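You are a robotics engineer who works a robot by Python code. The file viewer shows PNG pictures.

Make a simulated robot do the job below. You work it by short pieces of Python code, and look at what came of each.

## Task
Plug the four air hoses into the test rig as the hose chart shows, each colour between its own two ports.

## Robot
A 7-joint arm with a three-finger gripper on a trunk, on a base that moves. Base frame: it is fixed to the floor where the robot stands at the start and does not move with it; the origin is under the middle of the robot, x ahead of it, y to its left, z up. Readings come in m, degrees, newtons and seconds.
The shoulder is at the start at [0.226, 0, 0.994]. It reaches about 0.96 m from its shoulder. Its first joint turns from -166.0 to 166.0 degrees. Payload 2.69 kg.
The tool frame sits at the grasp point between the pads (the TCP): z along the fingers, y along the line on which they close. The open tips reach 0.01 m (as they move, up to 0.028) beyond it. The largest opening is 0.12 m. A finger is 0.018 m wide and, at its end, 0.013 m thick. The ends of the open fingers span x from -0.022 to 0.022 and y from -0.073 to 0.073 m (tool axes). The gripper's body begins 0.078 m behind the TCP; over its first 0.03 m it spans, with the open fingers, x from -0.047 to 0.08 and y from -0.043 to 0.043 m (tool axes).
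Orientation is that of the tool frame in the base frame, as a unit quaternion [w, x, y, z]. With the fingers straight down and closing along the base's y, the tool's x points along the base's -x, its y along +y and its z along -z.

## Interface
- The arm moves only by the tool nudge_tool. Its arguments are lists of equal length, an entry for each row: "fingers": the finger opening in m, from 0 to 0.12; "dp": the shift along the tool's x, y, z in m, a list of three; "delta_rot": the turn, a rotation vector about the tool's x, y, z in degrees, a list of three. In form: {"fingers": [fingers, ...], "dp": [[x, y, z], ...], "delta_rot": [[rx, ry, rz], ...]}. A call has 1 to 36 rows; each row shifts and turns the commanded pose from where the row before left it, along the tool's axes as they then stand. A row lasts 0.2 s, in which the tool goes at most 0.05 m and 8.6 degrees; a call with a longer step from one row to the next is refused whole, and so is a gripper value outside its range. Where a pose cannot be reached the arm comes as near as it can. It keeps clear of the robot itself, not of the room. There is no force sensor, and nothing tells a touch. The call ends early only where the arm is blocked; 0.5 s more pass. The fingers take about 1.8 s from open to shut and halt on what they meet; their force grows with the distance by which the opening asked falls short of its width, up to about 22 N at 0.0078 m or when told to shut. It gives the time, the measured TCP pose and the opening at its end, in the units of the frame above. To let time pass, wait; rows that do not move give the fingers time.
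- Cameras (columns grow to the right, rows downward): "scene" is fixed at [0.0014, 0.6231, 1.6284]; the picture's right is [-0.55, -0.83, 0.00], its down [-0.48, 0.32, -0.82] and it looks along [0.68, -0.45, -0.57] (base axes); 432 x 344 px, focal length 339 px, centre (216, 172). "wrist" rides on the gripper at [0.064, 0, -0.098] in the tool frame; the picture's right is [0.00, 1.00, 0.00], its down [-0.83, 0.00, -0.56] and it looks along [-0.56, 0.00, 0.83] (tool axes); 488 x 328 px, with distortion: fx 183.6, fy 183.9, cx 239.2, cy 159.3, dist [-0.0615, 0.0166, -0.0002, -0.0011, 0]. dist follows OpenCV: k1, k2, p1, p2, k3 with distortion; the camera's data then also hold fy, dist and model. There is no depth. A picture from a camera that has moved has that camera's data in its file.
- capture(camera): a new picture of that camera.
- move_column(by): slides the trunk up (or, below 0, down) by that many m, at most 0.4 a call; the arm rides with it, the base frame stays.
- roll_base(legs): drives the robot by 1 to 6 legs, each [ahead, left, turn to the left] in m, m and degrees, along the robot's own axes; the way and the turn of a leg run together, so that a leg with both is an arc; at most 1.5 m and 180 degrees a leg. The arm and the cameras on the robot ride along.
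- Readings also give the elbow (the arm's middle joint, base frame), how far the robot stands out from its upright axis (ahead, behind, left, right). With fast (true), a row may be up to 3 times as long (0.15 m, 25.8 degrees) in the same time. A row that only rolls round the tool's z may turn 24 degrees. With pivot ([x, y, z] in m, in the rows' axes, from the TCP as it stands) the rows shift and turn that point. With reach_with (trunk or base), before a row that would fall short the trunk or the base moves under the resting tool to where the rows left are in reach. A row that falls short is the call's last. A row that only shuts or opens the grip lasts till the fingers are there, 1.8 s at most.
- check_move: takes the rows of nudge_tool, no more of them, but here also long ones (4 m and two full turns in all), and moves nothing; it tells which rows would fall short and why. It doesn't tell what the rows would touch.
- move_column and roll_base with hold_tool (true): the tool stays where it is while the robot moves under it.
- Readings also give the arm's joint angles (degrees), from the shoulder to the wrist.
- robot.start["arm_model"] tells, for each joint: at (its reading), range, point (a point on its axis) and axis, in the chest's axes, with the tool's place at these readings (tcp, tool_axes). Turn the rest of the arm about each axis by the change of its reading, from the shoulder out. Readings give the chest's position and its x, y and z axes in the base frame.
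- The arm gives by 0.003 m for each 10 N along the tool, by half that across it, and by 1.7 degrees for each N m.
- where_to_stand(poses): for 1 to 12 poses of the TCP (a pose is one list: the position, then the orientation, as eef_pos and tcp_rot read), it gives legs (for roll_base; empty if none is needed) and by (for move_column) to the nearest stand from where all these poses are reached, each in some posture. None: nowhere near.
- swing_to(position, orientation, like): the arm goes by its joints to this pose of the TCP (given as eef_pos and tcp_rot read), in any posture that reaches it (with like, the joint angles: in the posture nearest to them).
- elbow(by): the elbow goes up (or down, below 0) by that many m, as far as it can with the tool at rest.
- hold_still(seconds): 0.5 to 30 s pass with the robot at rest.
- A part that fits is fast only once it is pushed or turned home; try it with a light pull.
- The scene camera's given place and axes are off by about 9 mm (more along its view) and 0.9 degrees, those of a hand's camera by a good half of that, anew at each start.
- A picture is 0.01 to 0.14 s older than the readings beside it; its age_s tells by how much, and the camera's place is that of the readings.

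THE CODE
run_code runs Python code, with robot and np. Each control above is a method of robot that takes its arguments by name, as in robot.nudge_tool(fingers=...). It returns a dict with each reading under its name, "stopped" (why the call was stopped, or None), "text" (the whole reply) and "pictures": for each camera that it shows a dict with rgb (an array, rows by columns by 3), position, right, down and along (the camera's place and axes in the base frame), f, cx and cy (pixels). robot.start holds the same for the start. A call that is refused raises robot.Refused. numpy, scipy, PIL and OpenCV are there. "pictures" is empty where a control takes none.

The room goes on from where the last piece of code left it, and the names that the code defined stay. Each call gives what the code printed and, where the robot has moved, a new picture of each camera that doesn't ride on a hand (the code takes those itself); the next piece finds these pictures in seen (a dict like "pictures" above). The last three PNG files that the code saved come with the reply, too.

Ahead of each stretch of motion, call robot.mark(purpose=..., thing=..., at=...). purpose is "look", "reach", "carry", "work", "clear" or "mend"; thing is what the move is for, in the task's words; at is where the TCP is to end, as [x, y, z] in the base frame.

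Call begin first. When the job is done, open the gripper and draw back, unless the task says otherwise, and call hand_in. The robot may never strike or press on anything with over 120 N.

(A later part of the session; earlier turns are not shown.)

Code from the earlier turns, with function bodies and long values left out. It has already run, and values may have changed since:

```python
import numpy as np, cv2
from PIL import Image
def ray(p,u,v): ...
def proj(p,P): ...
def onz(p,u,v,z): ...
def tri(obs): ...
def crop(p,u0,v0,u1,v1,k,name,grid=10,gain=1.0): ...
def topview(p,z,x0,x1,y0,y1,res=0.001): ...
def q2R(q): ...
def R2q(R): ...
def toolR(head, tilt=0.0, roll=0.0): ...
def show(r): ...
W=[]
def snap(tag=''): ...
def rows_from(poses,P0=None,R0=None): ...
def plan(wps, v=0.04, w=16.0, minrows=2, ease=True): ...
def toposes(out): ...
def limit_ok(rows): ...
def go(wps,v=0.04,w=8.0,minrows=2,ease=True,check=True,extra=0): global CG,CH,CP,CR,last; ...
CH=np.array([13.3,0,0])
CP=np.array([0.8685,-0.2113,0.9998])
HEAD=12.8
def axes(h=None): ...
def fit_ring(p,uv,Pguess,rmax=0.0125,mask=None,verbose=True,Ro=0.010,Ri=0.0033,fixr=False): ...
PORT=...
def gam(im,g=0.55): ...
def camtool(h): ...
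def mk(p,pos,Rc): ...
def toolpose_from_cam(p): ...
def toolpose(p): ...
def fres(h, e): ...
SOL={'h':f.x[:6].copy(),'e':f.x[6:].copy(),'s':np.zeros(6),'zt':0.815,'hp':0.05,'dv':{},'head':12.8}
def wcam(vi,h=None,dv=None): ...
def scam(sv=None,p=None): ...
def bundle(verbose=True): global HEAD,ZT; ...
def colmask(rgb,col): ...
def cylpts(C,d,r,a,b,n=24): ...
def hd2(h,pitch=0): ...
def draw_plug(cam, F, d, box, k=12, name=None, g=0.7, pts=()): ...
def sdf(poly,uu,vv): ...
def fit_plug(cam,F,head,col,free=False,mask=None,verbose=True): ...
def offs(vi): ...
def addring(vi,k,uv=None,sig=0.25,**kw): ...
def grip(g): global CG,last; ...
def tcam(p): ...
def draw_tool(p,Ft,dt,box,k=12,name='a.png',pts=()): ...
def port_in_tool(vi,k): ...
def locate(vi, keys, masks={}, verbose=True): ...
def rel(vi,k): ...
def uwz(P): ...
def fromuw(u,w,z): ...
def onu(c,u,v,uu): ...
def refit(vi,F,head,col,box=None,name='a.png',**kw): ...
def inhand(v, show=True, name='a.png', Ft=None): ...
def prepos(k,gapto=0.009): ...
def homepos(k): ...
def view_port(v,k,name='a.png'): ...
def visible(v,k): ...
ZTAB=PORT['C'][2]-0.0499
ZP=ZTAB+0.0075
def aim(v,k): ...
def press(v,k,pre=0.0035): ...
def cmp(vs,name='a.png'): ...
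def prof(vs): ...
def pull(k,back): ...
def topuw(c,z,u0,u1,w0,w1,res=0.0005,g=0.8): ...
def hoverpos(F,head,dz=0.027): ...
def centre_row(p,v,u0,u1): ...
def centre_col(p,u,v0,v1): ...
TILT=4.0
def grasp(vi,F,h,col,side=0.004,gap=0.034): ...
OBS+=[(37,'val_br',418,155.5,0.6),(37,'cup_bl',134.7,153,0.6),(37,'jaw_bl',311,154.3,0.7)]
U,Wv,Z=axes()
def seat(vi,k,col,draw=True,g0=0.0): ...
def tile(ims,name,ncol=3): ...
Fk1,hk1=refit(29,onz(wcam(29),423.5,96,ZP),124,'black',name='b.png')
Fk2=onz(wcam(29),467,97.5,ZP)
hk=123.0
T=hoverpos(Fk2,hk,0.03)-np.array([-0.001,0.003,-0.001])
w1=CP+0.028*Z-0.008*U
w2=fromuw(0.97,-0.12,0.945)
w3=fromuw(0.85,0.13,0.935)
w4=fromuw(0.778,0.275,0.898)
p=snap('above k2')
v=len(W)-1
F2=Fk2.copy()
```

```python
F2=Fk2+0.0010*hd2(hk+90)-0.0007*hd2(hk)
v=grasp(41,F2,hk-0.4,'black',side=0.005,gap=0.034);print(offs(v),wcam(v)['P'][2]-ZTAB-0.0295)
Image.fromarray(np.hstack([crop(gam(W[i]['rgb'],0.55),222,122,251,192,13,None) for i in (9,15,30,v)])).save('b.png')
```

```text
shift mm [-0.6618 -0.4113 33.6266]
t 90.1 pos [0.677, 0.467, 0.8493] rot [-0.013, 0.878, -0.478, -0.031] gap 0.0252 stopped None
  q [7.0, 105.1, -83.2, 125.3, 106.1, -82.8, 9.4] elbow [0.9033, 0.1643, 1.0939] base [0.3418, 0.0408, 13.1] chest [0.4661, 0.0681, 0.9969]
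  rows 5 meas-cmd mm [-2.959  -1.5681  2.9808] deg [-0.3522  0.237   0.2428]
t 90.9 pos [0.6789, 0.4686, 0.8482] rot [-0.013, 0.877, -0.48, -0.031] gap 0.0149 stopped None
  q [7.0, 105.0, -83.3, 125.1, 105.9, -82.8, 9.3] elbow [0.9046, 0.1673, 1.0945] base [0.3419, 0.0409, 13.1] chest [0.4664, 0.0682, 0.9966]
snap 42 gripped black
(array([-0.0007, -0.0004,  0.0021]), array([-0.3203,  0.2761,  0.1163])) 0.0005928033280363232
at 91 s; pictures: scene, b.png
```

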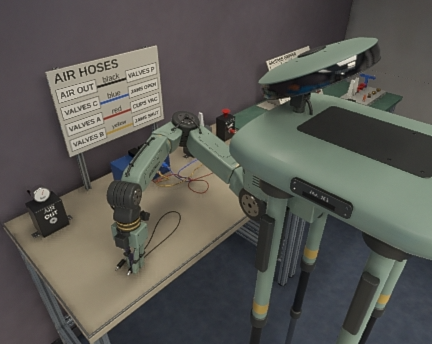

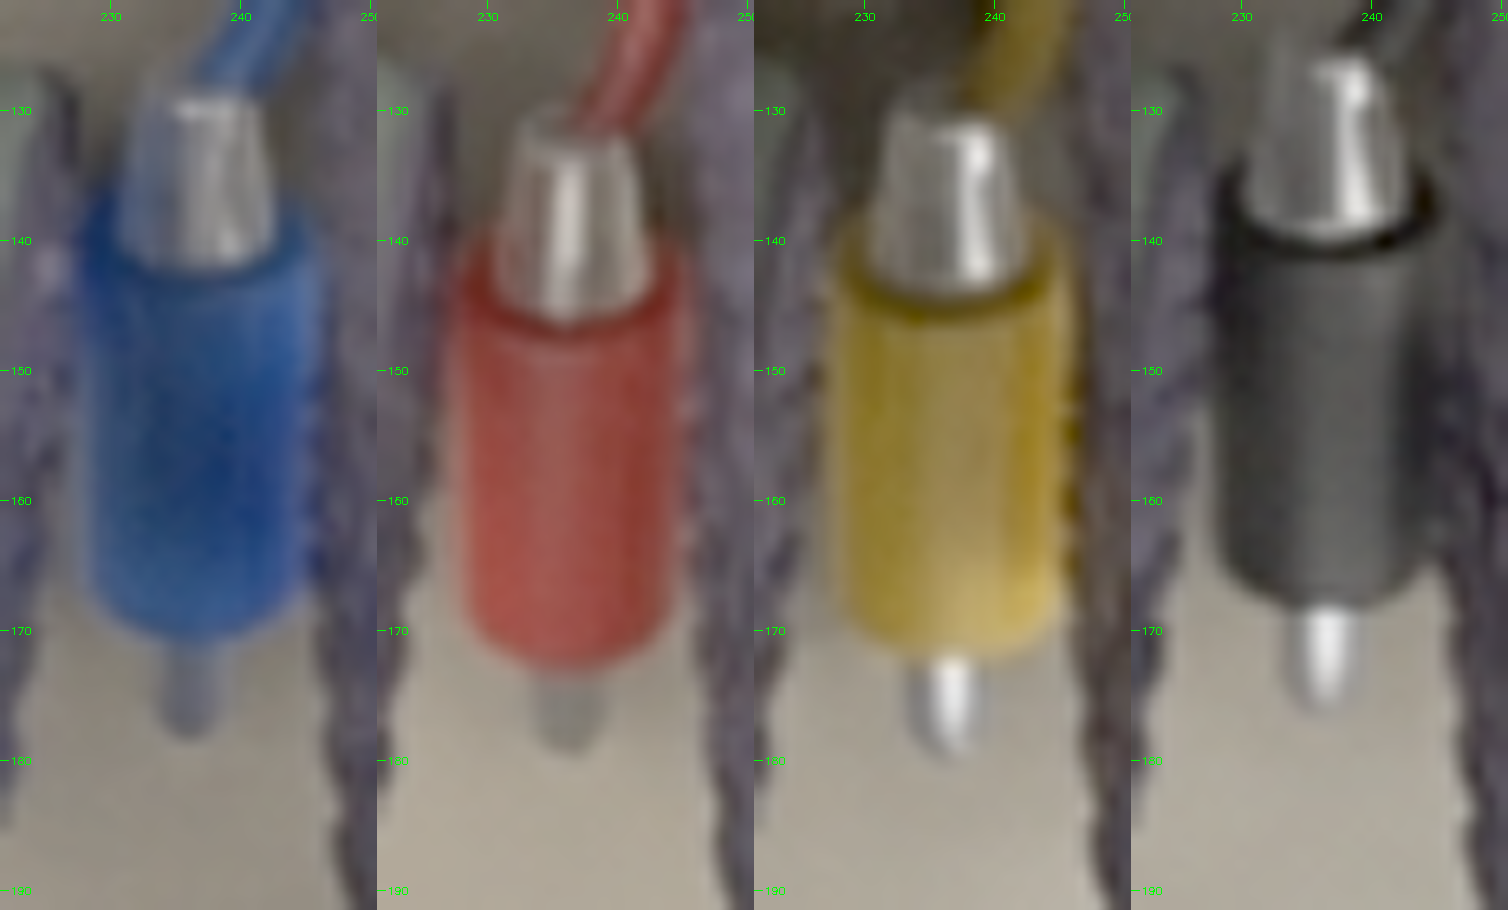

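```python
robot.mark(purpose='mend',thing='black hose plug, take it 3 mm further back',at=[float(x) for x in CP-0.003*hd2(hk)])
grip(0.019)
r=go([(CP-0.003*hd2(CH[0])+0.0006*Z,CH[0],0.019,TILT)],v=0.004,minrows=2)
grip(0.0)
p=snap('regripped k2');v=len(W)-1;print(offs(v),wcam(v)['P'][2]-ZTAB-0.0295)
Image.fromarray(np.hstack([crop(gam(W[i]['rgb'],0.55),222,122,251,192,13,None) for i in (9,30,42,v)])).save('b.png')
```

```text
t 91.5 pos [0.6787, 0.4695, 0.8506] rot [-0.017, 0.877, -0.479, -0.032] gap 0.0185 stopped None
  q [7.1, 105.0, -83.2, 125.2, 105.6, -82.7, 9.3] elbow [0.9046, 0.1673, 1.0945] base [0.3419, 0.0409, 13.1] chest [0.4664, 0.0683, 0.9967]
t 92.3 pos [0.6808, 0.4675, 0.8486] rot [-0.018, 0.877, -0.48, -0.032] gap 0.0185 stopped None
  q [7.7, 105.0, -83.0, 125.6, 105.6, -82.7, 9.2] elbow [0.9061, 0.1601, 1.0975] base [0.3418, 0.0409, 13.1] chest [0.4664, 0.0684, 0.9966]
  rows 2 meas-cmd mm [-0.7771  1.458   1.6808] deg [ 0.1998  0.07   -0.0287]
t 93.1 pos [0.6806, 0.4659, 0.8491] rot [-0.017, 0.877, -0.48, -0.029] gap 0.0149 stopped None
  q [7.5, 105.2, -83.2, 125.6, 105.6, -83.0, 9.3] elbow [0.9015, 0.1619, 1.0937] base [0.3418, 0.0409, 13.1] chest [0.4664, 0.0683, 0.9966]
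snap 43 regripped k2
(array([-0.0009, -0.0006,  0.0019]), array([-0.1294, -0.1989,  0.036 ])) 0.001012162157508406
at 93 s; pictures: scene, b.png
```

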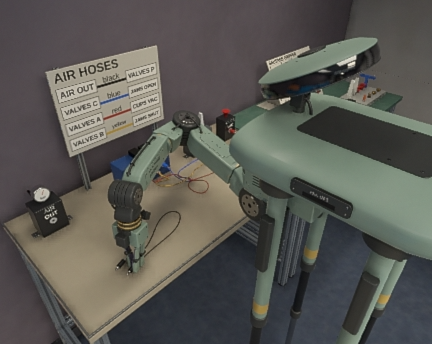

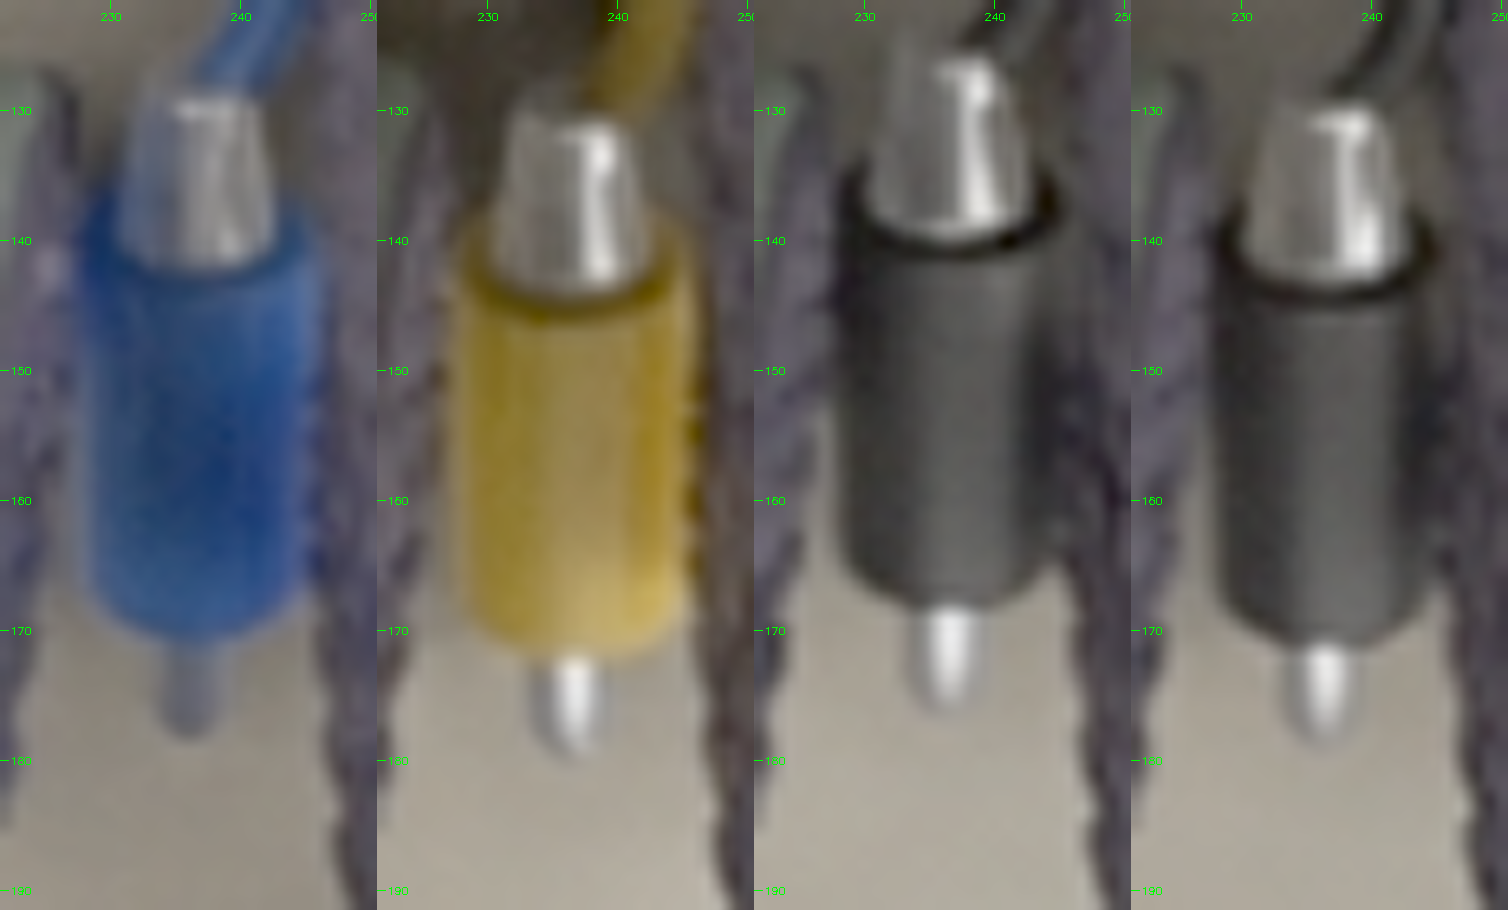

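```python
Ft=np.array([-0.0257,-0.0001,0.0250])
robot.mark(purpose='carry',thing='black hose plug to VALVES P',at=homepos('P'))
T=prepos('P',0.009)-np.array([0.001,0.0,0.0008])
w1=CP+0.028*Z-0.008*Wv
w2=fromuw(0.805,0.17,0.935);w3=fromuw(0.89,0.085,0.94);w4=fromuw(0.99,0.082,0.90)
r=go([(w1,CH[0]-6,0.0,TILT),(w2,78,0.0,TILT),(w3,40,0.0,TILT),(w4,HEAD+2,0.0,TILT),(T,HEAD-0.2,0.0,TILT)],v=0.034,w=8)
p=snap('before P');v=len(W)-1;print(offs(v))
view_port(v,'P');crop(p,0,0,488,328,3,'w.png',grid=20,gain=1.2);
s_=robot.capture(camera='scene')['pictures']['scene']
crop(gam(s_['rgb'],0.7),80,140,240,285,7,'b.png');
```

```text
t 97.1 pos [0.9798, 0.3196, 0.8898] rot [0.035, -0.113, 0.993, 0.003] gap 0.0149 stopped None
  q [41.0, 106.3, -82.0, 108.7, 104.1, -90.8, 69.4] elbow [0.8868, -0.0357, 1.0995] base [0.3418, 0.0409, 13.1] chest [0.4654, 0.0698, 0.9948]
  rows 17 meas-cmd mm [ 0.585   0.7731 -0.2874] deg [-0.1035 -0.0491  0.021 ]
snap 44 before P
(array([0.0013, 0.0008, 0.    ]), array([-0.0534, -0.101 ,  0.1934]))
at 97 s; pictures: scene, a.png, w.png, b.png
```

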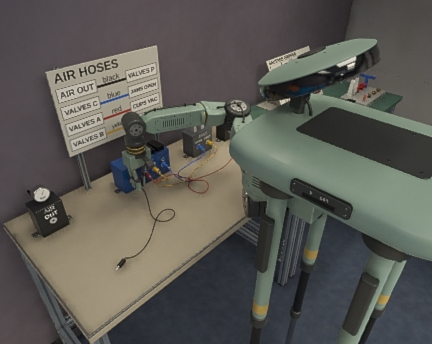

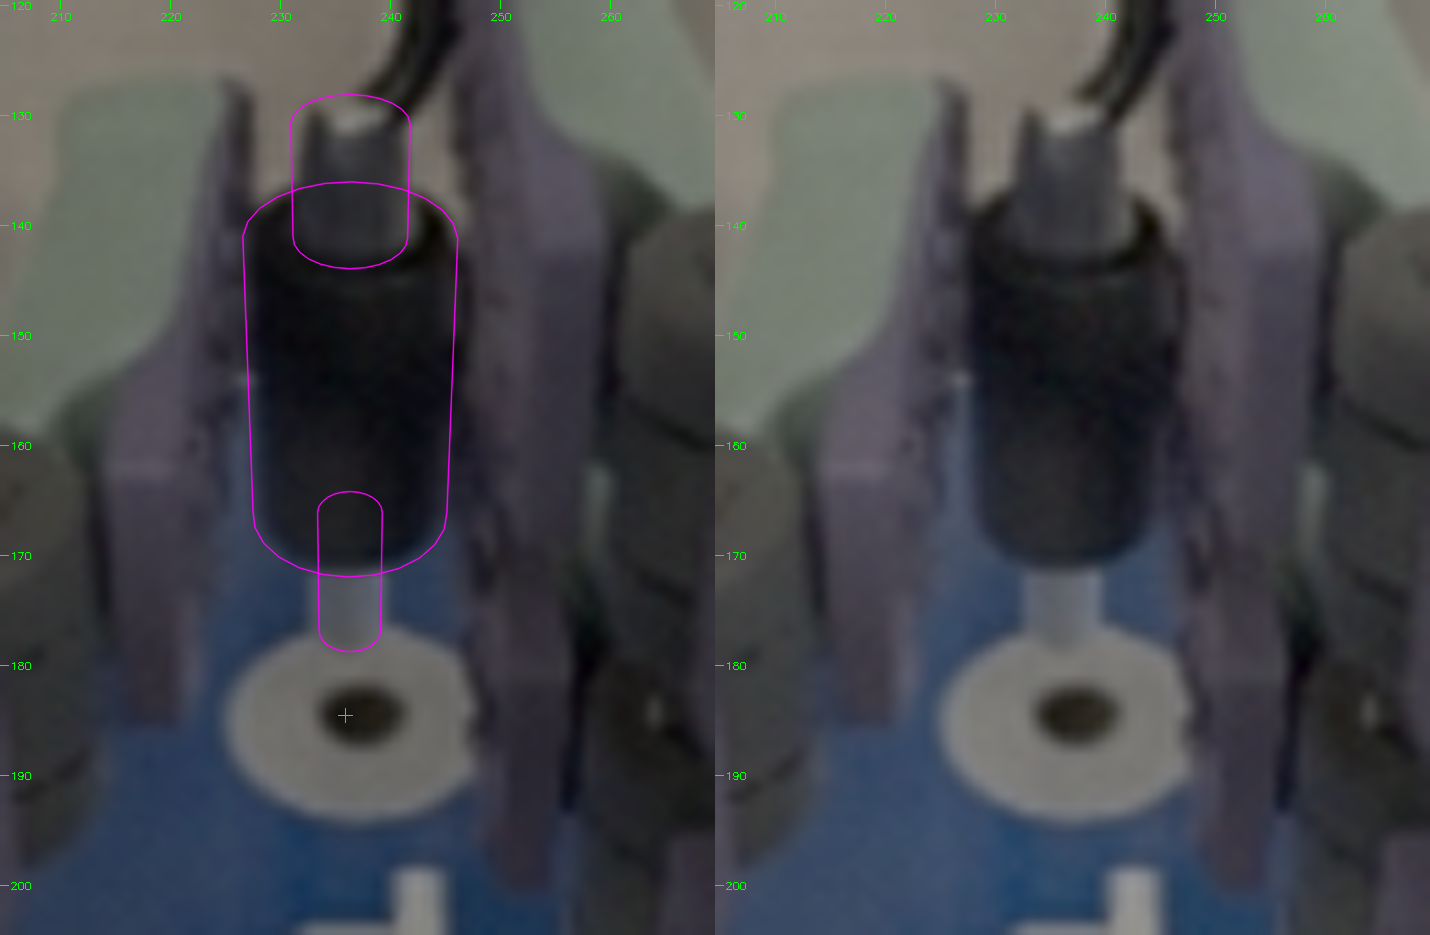

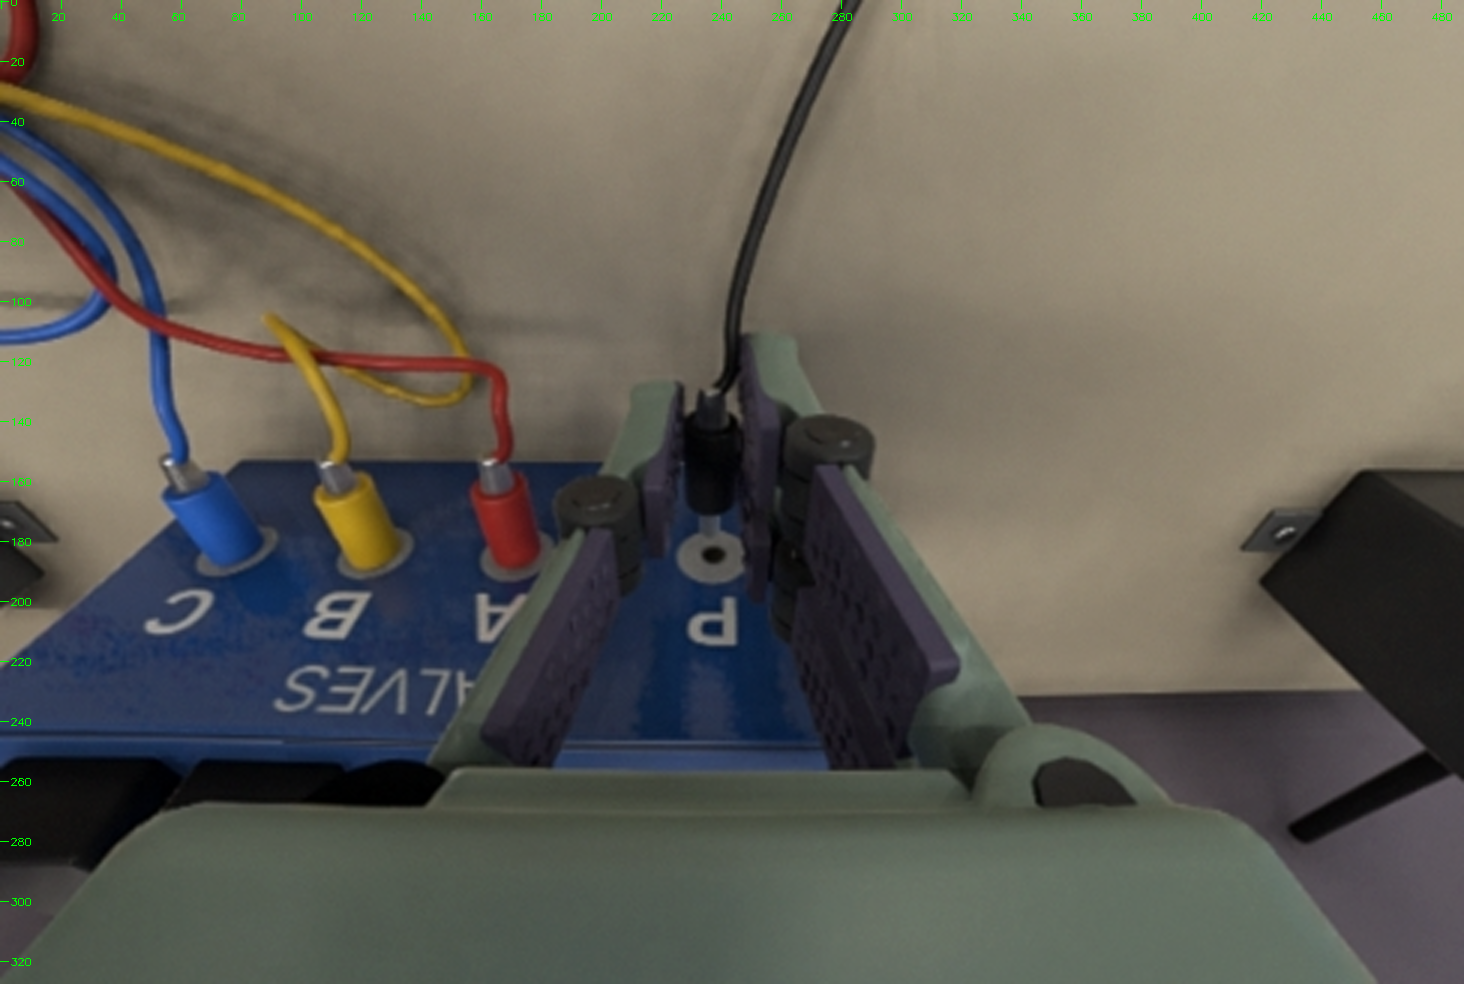

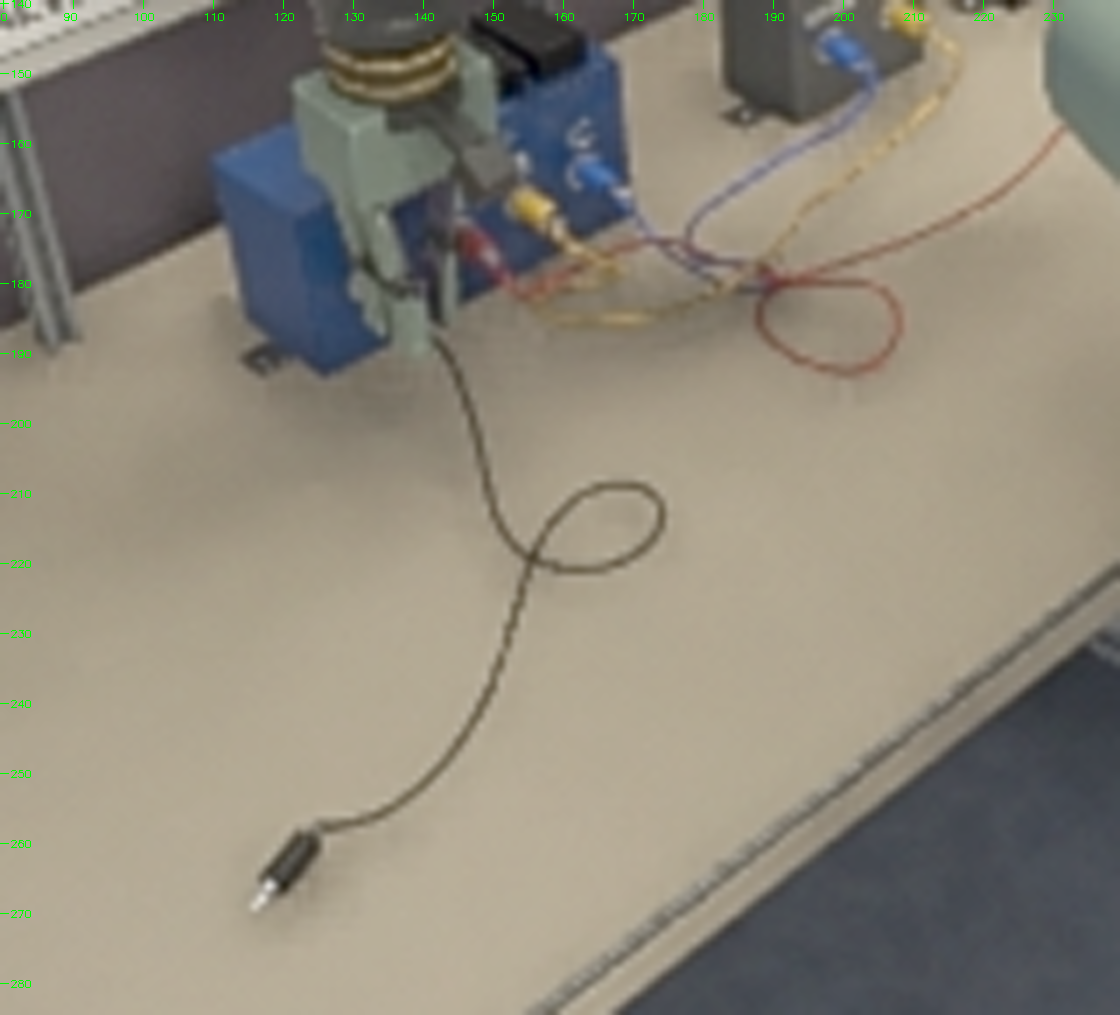

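```python
addring(44,'P',mask=lambda u,v:(u<246)&(v>180.5))
OBS+=[(44,'val_br',79.3,153,0.6)]
fb=bundle(False);U,Wv,Z=axes();print(offs(44),SOL['dv'][44]);aim(44,'P')
av=np.mean([robot.capture(camera='wrist')['pictures']['wrist']['rgb'].astype(float) for _ in range(5)]+[W[44]['rgb']],0)
W[44]['rgb']=av.round().astype(np.uint8)
crop(gam(av,0.6),45,142,190,200,11,'a.png')
tile([seat(44,'C','blue'),seat(44,'B','yellow'),seat(44,'A','red')],'b.png',3)
```

```text
ring [235.9 184.6] -> [237.41 184.52] R [11.46  3.63] rms 3.3
(array([ 0.0016, -0.    , -0.0001]), array([-0.0591, -0.1074,  0.1964])) [ 0.3381 -0.8316 -0.0609 -0.0057 -0.0064  0.003 ]
port in tool [-47.0427   0.9802  25.5059] ahead 21.3 lateral [-0.07  1.09 -1.02] axis err deg [0.   0.09 0.02]
at 97 s; pictures: a.png
```

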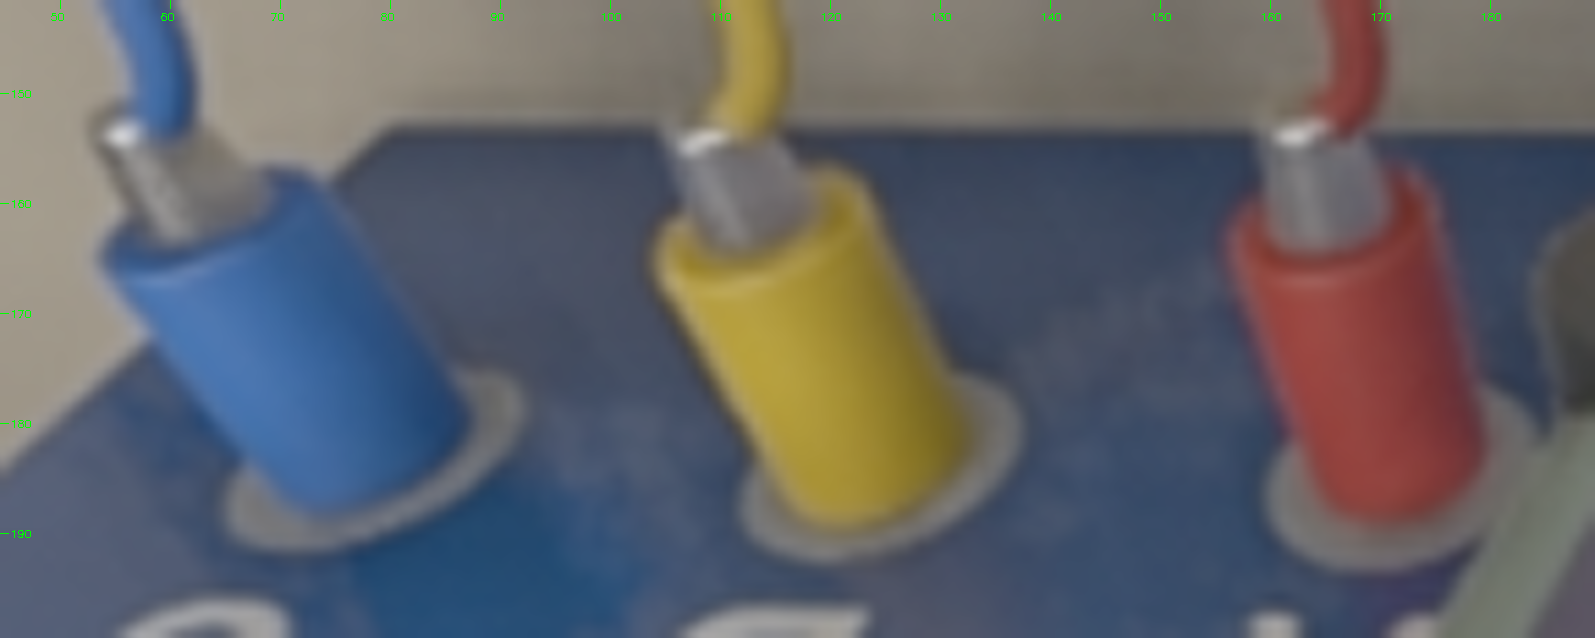

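```python
robot.mark(purpose='work',thing='push black hose plug into VALVES P',at=homepos('P'))
v=press(44,'P',pre=0.0058);print(offs(v),rel(v,'P'))
cmp([33,39,v]);prof([33,v]);
```

```text
port in tool [-47.0427   0.9802  25.5059] ahead 21.3 lateral [-0.07  1.09 -1.02] axis err deg [0.   0.09 0.02]
t 98.8 pos [1.0006, 0.3265, 0.8905] rot [0.03, -0.113, 0.993, 0.001] gap 0.0149 stopped None
  q [38.7, 106.6, -83.3, 103.4, 104.5, -91.3, 66.3] elbow [0.8897, -0.0253, 1.0994] base [0.3418, 0.0409, 13.1] chest [0.465, 0.0686, 0.993]
  rows 8 meas-cmd mm [-4.8084  0.5394 -0.5622] deg [-0.3957  0.4941  0.0153]
snap 45 home P
(array([-0.0039, -0.0003,  0.0001]), array([-0.3993,  0.5061,  0.1115])) [-25.6   -0.95  24.83]
33 [63. 61. 58. 55. 44. 28. 26. 21. 15. 13. 13. 16. 32. 40.]
45 [10. 11. 10. 11. 20. 28. 29. 25.  9.  3.  1.  1.  1.  3.]
at 99 s; pictures: scene, a.png
```

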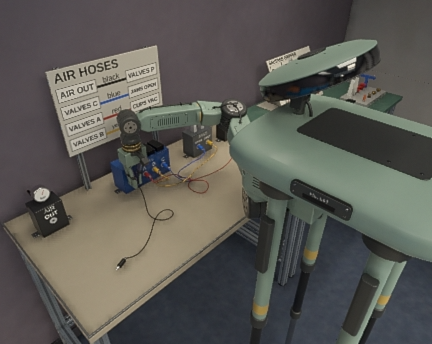

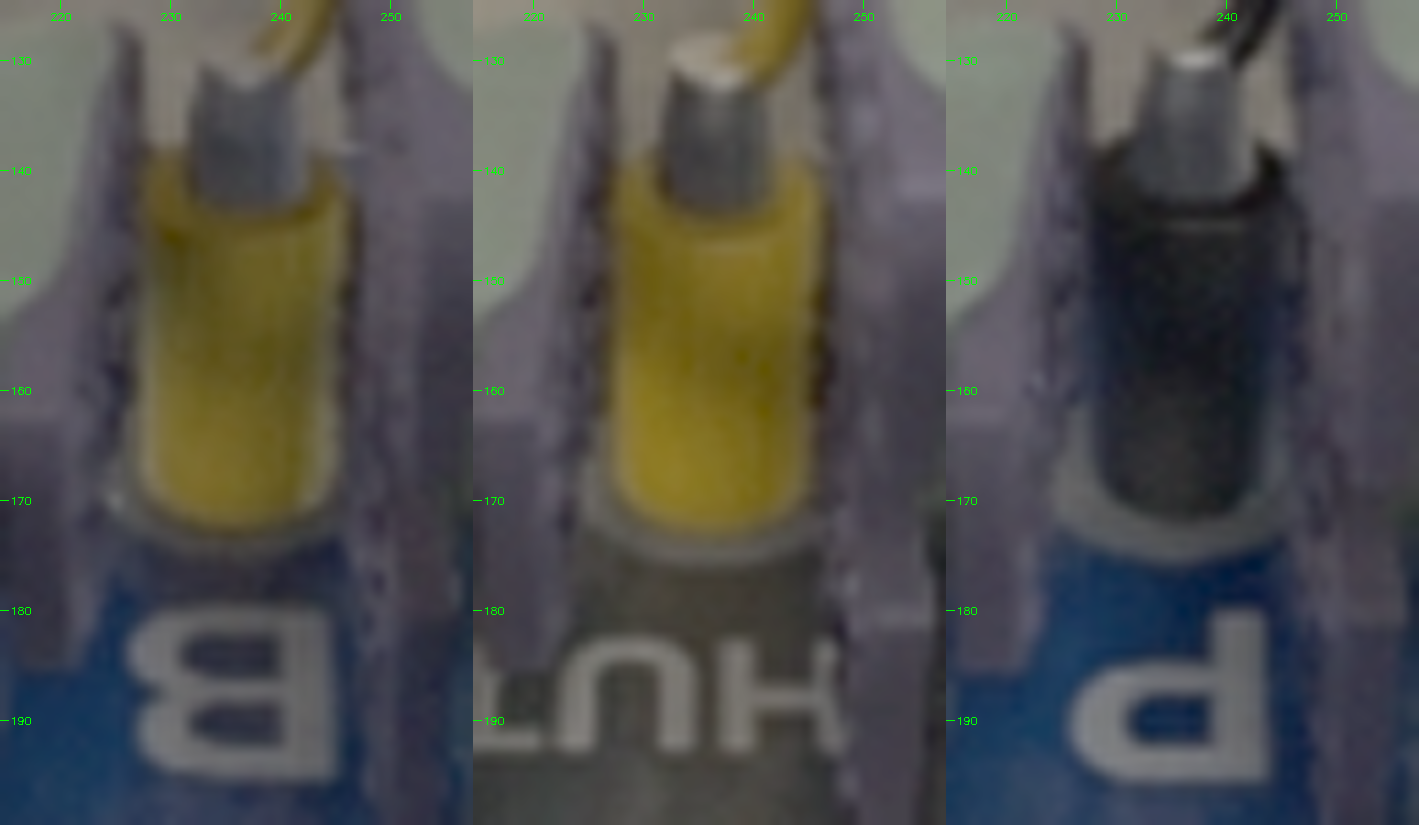

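```python
r=go([(CP+0.002*U+0.0004*Z,CH[0],0.0,TILT)],v=0.004,minrows=1,extra=1)
snap('home2 P');v=len(W)-1;print(offs(v),rel(v,'P'))
cmp([33,45,v]);prof([45,v]);
```

```text
t 99.5 pos [1.001, 0.3264, 0.8907] rot [0.025, -0.115, 0.993, 0.001] gap 0.0149 stopped None
  q [38.6, 106.5, -83.4, 102.9, 104.8, -91.6, 65.8] elbow [0.8895, -0.0255, 1.0975] base [0.3417, 0.0409, 13.1] chest [0.4648, 0.0686, 0.993]
  rows 3 meas-cmd mm [-6.356  -0.0151 -0.7622] deg [-0.4683  1.0622  0.2452]
snap 46 home2 P
(array([-0.0054, -0.0002, -0.0008]), array([-0.4402,  1.0211,  0.3445])) [-25.34  -1.57  24.05]
45 [10. 11. 10. 11. 20. 28. 29. 25.  9.  3.  1.  1.  1.  3.]
46 [12. 10. 10. 12. 21. 29. 30. 14.  3.  2.  2.  2.  2.  3.]
at 100 s; pictures: scene, a.png
```

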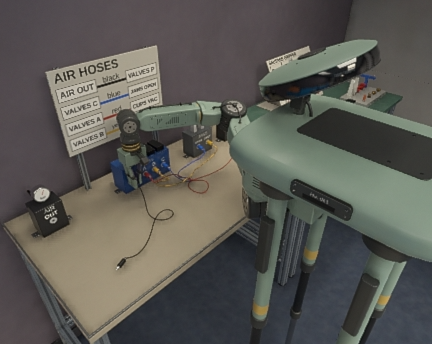

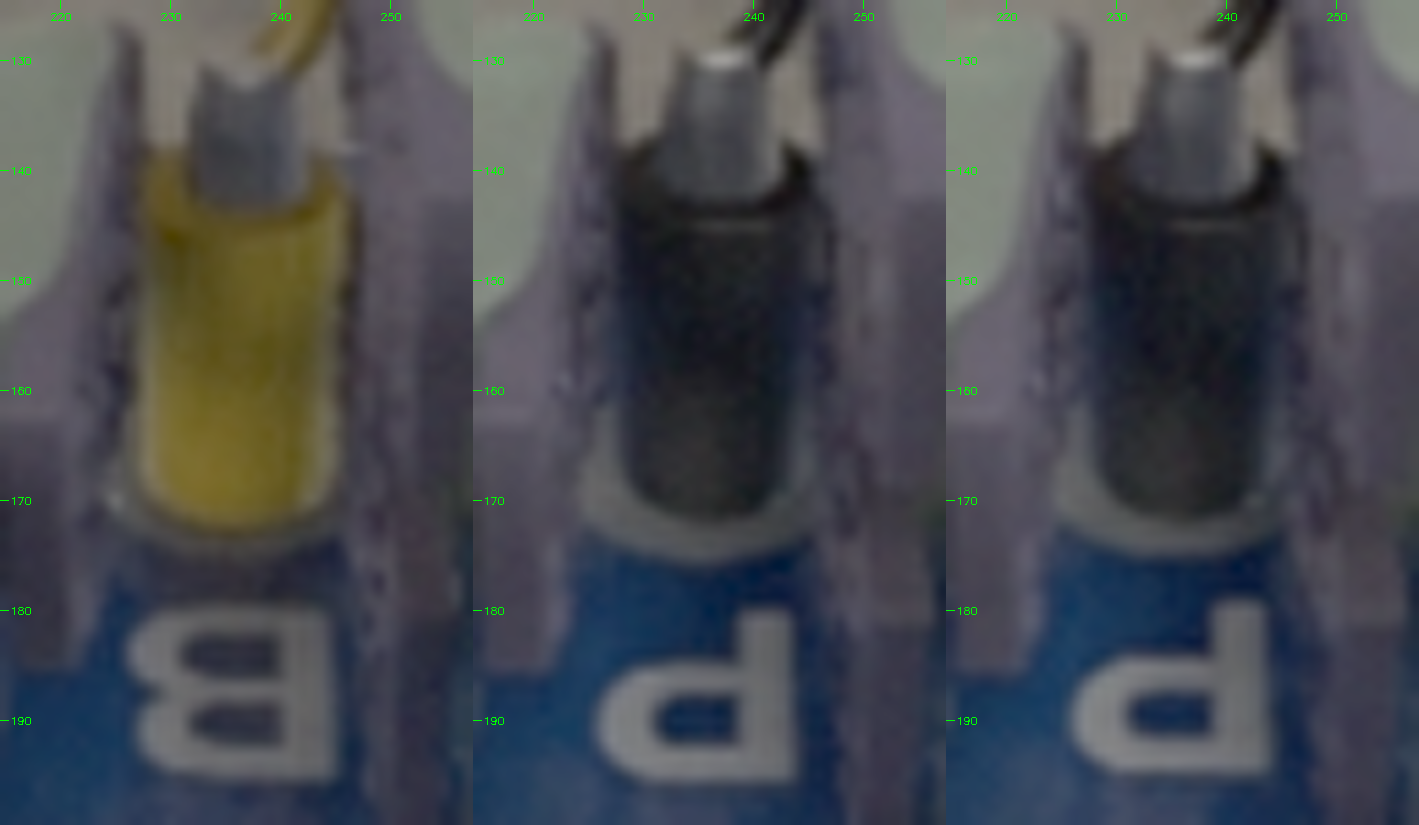

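```python
v=pull('VALVES P',0.009);print(offs(v),rel(v,'P'))
cmp([46,v]);prof([46,v])
```

```text
t 100.6 pos [1.0005, 0.3262, 0.8903] rot [0.036, -0.113, 0.993, 0.003] gap 0.0149 stopped None
  q [39.3, 106.5, -82.9, 104.5, 103.9, -90.8, 66.8] elbow [0.8872, -0.0261, 1.0992] base [0.342, 0.0409, 13.1] chest [0.4655, 0.0699, 0.9928]
  rows 5 meas-cmd mm [ 1.9085  1.8299 -1.1622] deg [-0.0905 -0.1628  0.0206]
snap 47 pull VALVES P
(array([ 0.0023,  0.001 , -0.0009]), array([-0.0009, -0.1435,  0.1808])) [-26.07  -0.98  24.55]
46 [12. 10. 10. 12. 21. 29. 30. 14.  3.  2.  2.  2.  2.  3.]
47 [11. 10.  9. 12. 24. 29. 29. 16.  3.  2.  2.  2.  3.  3.]
at 101 s; pictures: scene, a.png
```

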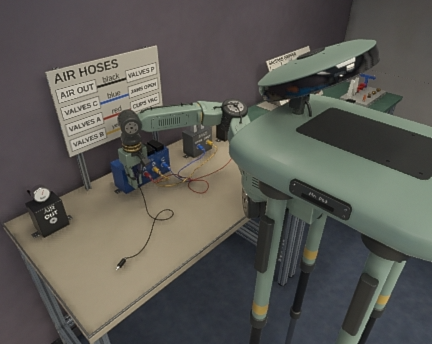

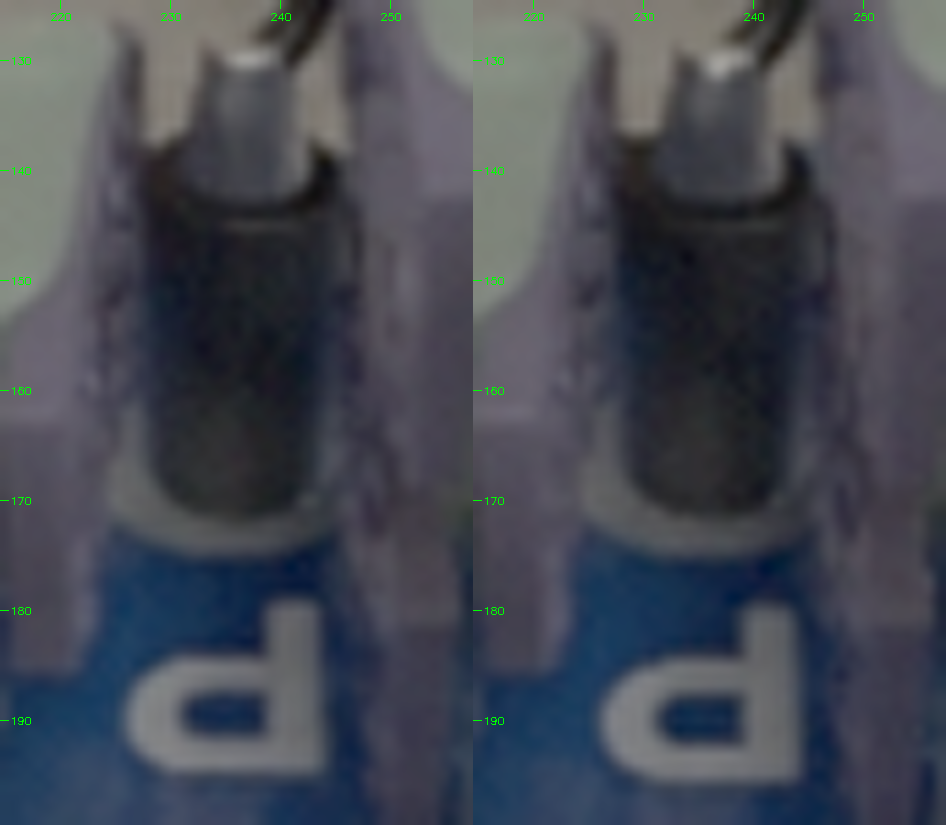

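```python
robot.mark(purpose='clear',thing='black hose plug in VALVES P',at=[float(x) for x in CP+np.array([0,0,0.02])])
grip(0.029)
T=CP+(PORT['A']-PORT['P'])-0.0005*Wv+0.0003*U-0.0003*Z
robot.mark(purpose='mend',thing='red hose plug in VALVES A, press it fully home',at=[float(x) for x in T])
r=go([(CP+0.02*Z-0.002*Wv-0.002*U,CH[0],0.029,TILT),(T+0.02*Z+0.002*Wv-0.002*U,CH[0],0.029,TILT),(T,CH[0],0.027,TILT)],v=0.018)
snap('at A');v=len(W)-1;print(offs(v),rel(v,'A'))
Ft=np.array([-0.027,0,0.025]);view_port(v,'A')
```

```text
t 101.4 pos [0.9986, 0.3238, 0.8921] rot [0.036, -0.113, 0.993, 0.003] gap 0.0291 stopped None
  q [39.5, 106.6, -82.7, 104.9, 104.0, -90.8, 67.1] elbow [0.8855, -0.0278, 1.1007] base [0.3418, 0.0409, 13.1] chest [0.4655, 0.0696, 0.9929]
t 103.4 pos [1.0116, 0.266, 0.8922] rot [0.035, -0.113, 0.993, 0.003] gap 0.0267 stopped None
  q [47.7, 105.8, -81.5, 107.2, 104.1, -91.4, 61.3] elbow [0.8666, -0.0724, 1.0957] base [0.3418, 0.0409, 13.1] chest [0.4656, 0.0696, 0.9928]
  rows 7 meas-cmd mm [-1.0284  0.5014  0.9963] deg [-0.1035 -0.0491  0.021 ]
snap 48 at A
(array([-0.0013,  0.0002,  0.0011]), array([-0.1425, -0.0017,  0.1678])) [-29.33  -0.43  26.42]
at 103 s; pictures: scene, a.png
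```

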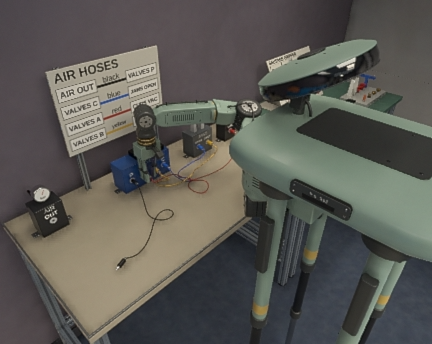

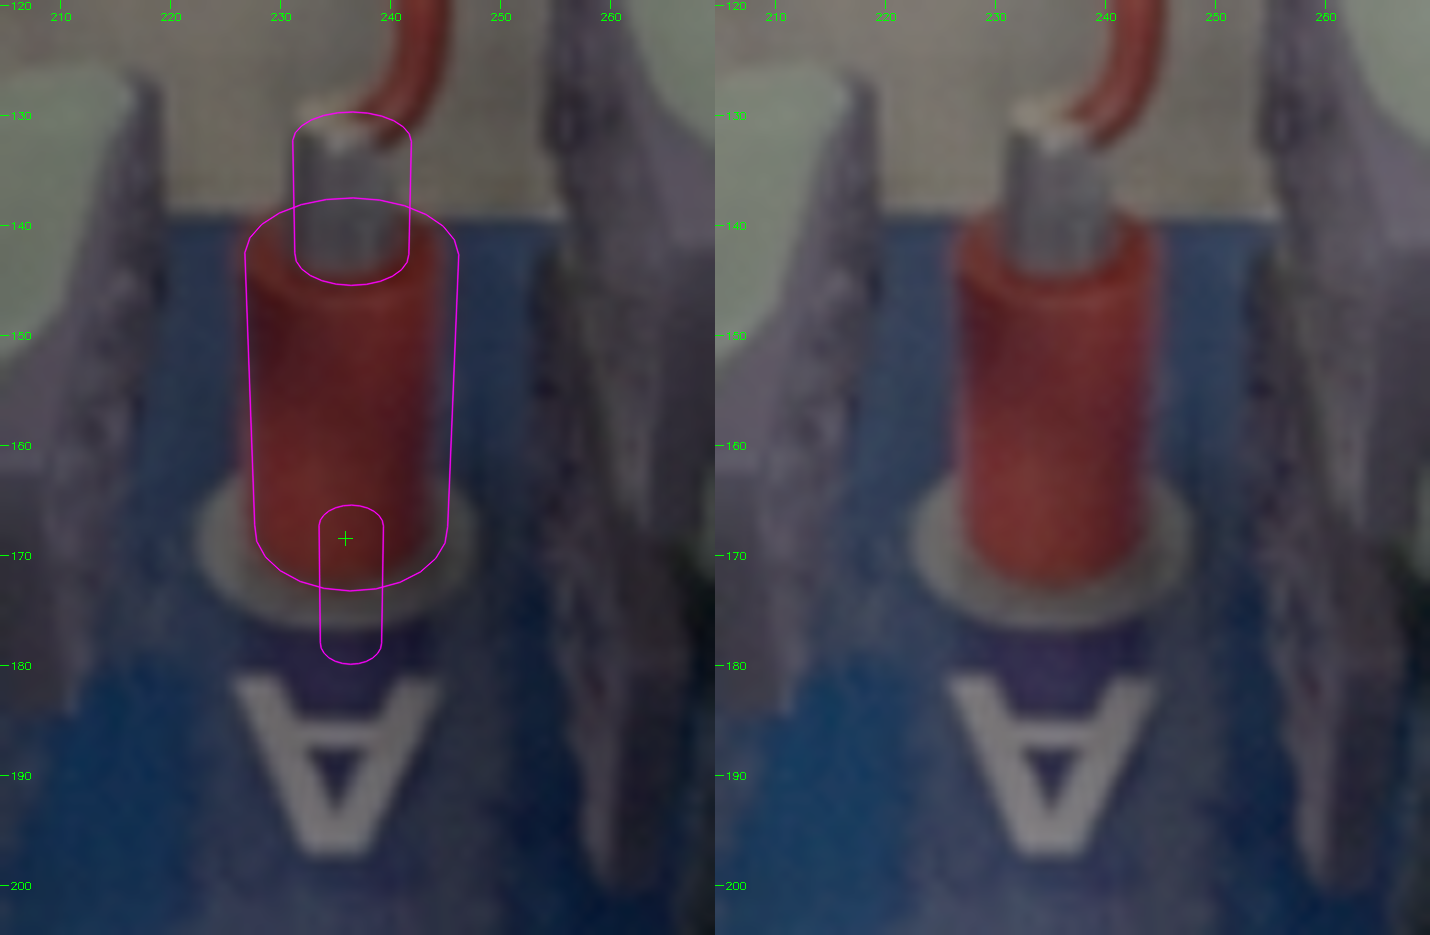

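```python
r=go([(CP-0.0007*Wv+0.0012*U-0.0012*Z,CH[0],0.021,TILT)],v=0.004,minrows=2)
grip(0.0)
snap('regrip A');v0=len(W)-1;o0=offs(v0);print(o0)
robot.mark(purpose='work',thing='push red hose plug home in VALVES A',at=homepos('A'))
r=go([(CP+0.0072*U+0.0005*Z,CH[0],0.0,TILT)],v=0.004,extra=1)
snap('home2 A');v=len(W)-1;print(offs(v),rel(v,'A'))
cmp([33,v0,v]);prof([v0,v]);
```

```text
t 104.0 pos [1.0128, 0.2668, 0.8909] rot [0.035, -0.113, 0.993, 0.003] gap 0.0213 stopped None
  q [47.7, 105.7, -81.6, 107.1, 103.9, -91.4, 61.2] elbow [0.8668, -0.0734, 1.0946] base [0.3418, 0.0409, 13.1] chest [0.4657, 0.0696, 0.9928]
  rows 2 meas-cmd mm [-1.1561  1.7104  0.8963] deg [-0.1035 -0.0491  0.021 ]
t 104.8 pos [1.0129, 0.2668, 0.8908] rot [0.035, -0.114, 0.993, 0.003] gap 0.015 stopped None
  q [47.7, 105.6, -81.6, 107.1, 103.9, -91.4, 61.1] elbow [0.8668, -0.0734, 1.0946] base [0.3418, 0.0409, 13.1] chest [0.4657, 0.0696, 0.9928]
snap 49 regrip A
(array([0.    , 0.0011, 0.0006]), array([-0.1007,  0.0386,  0.252 ]))
t 105.9 pos [1.0143, 0.2669, 0.8913] rot [0.028, -0.116, 0.993, 0.001] gap 0.015 stopped None
  q [47.0, 105.4, -81.8, 105.8, 104.4, -92.2, 60.3] elbow [0.8717, -0.0699, 1.0938] base [0.3417, 0.0408, 13.1] chest [0.4641, 0.0689, 0.9926]
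  rows 5 meas-cmd mm [-6.6677  0.1744  0.7963] deg [-0.4334  0.7202  0.3576]
snap 50 home2 A
(array([-0.0064, -0.0005,  0.0011]), array([-0.4429,  0.7668,  0.4955])) [-26.49  -0.31  25.08]
49 [54. 55. 54. 50. 43. 35. 31. 29. 31. 19. 11. 10. 10. 10.]
50 [50. 49. 47. 43. 38. 33. 30. 28. 15.  9.  9.  9. 10.  9.]
at 106 s; pictures: scene, a.png
```

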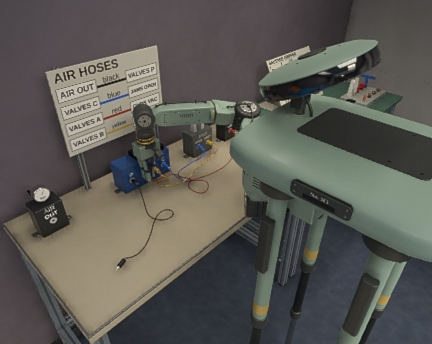

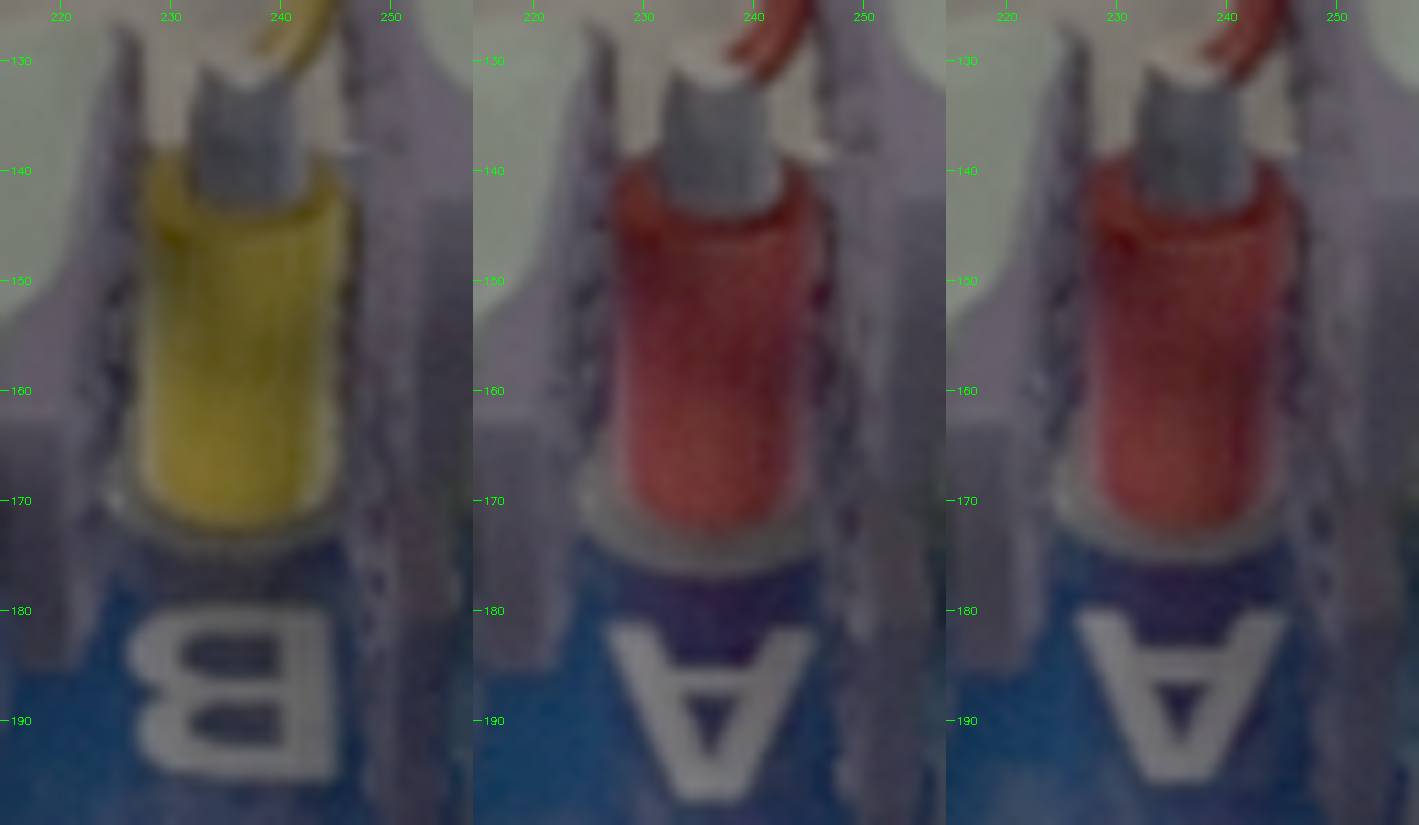

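```python
v=pull('VALVES A',0.0082);print(offs(v),rel(v,'A'))
cmp([50,v]);prof([50,v])
sc=scam(p=seen['scene'])
Image.fromarray(topuw(sc,ZP,0.72,1.14,0.0,0.5,res=0.0005)).save('top.png')
Fk1=onz(wcam(29),423.5,96,ZP);print(uwz(Fk1));draw_plug(wcam(41),Fk1,hd2(123),(165,95,235,165),12,'b.png');
```

```text
t 107.0 pos [1.014, 0.2663, 0.8898] rot [0.036, -0.114, 0.993, 0.004] gap 0.015 stopped None
  q [47.7, 105.4, -81.4, 107.1, 103.6, -91.5, 61.2] elbow [0.8668, -0.0738, 1.0934] base [0.3421, 0.041, 13.1] chest [0.466, 0.0693, 0.9931]
  rows 5 meas-cmd mm [ 1.0178  1.4376 -0.7037] deg [ 0.0193 -0.1503  0.1383]
snap 51 pull VALVES A
(array([0.0006, 0.0013, 0.0008]), array([-0.0091, -0.086 ,  0.2664])) [-27.13  -0.43  25.28]
50 [50. 49. 47. 43. 38. 33. 30. 28. 15.  9.  9.  9. 10.  9.]
51 [52. 52. 49. 46. 40. 34. 31. 29. 17. 10. 10.  9. 10. 10.]
[0.7977 0.3379 0.8258]
at 107 s; pictures: scene, a.png, top.png, b.png
```

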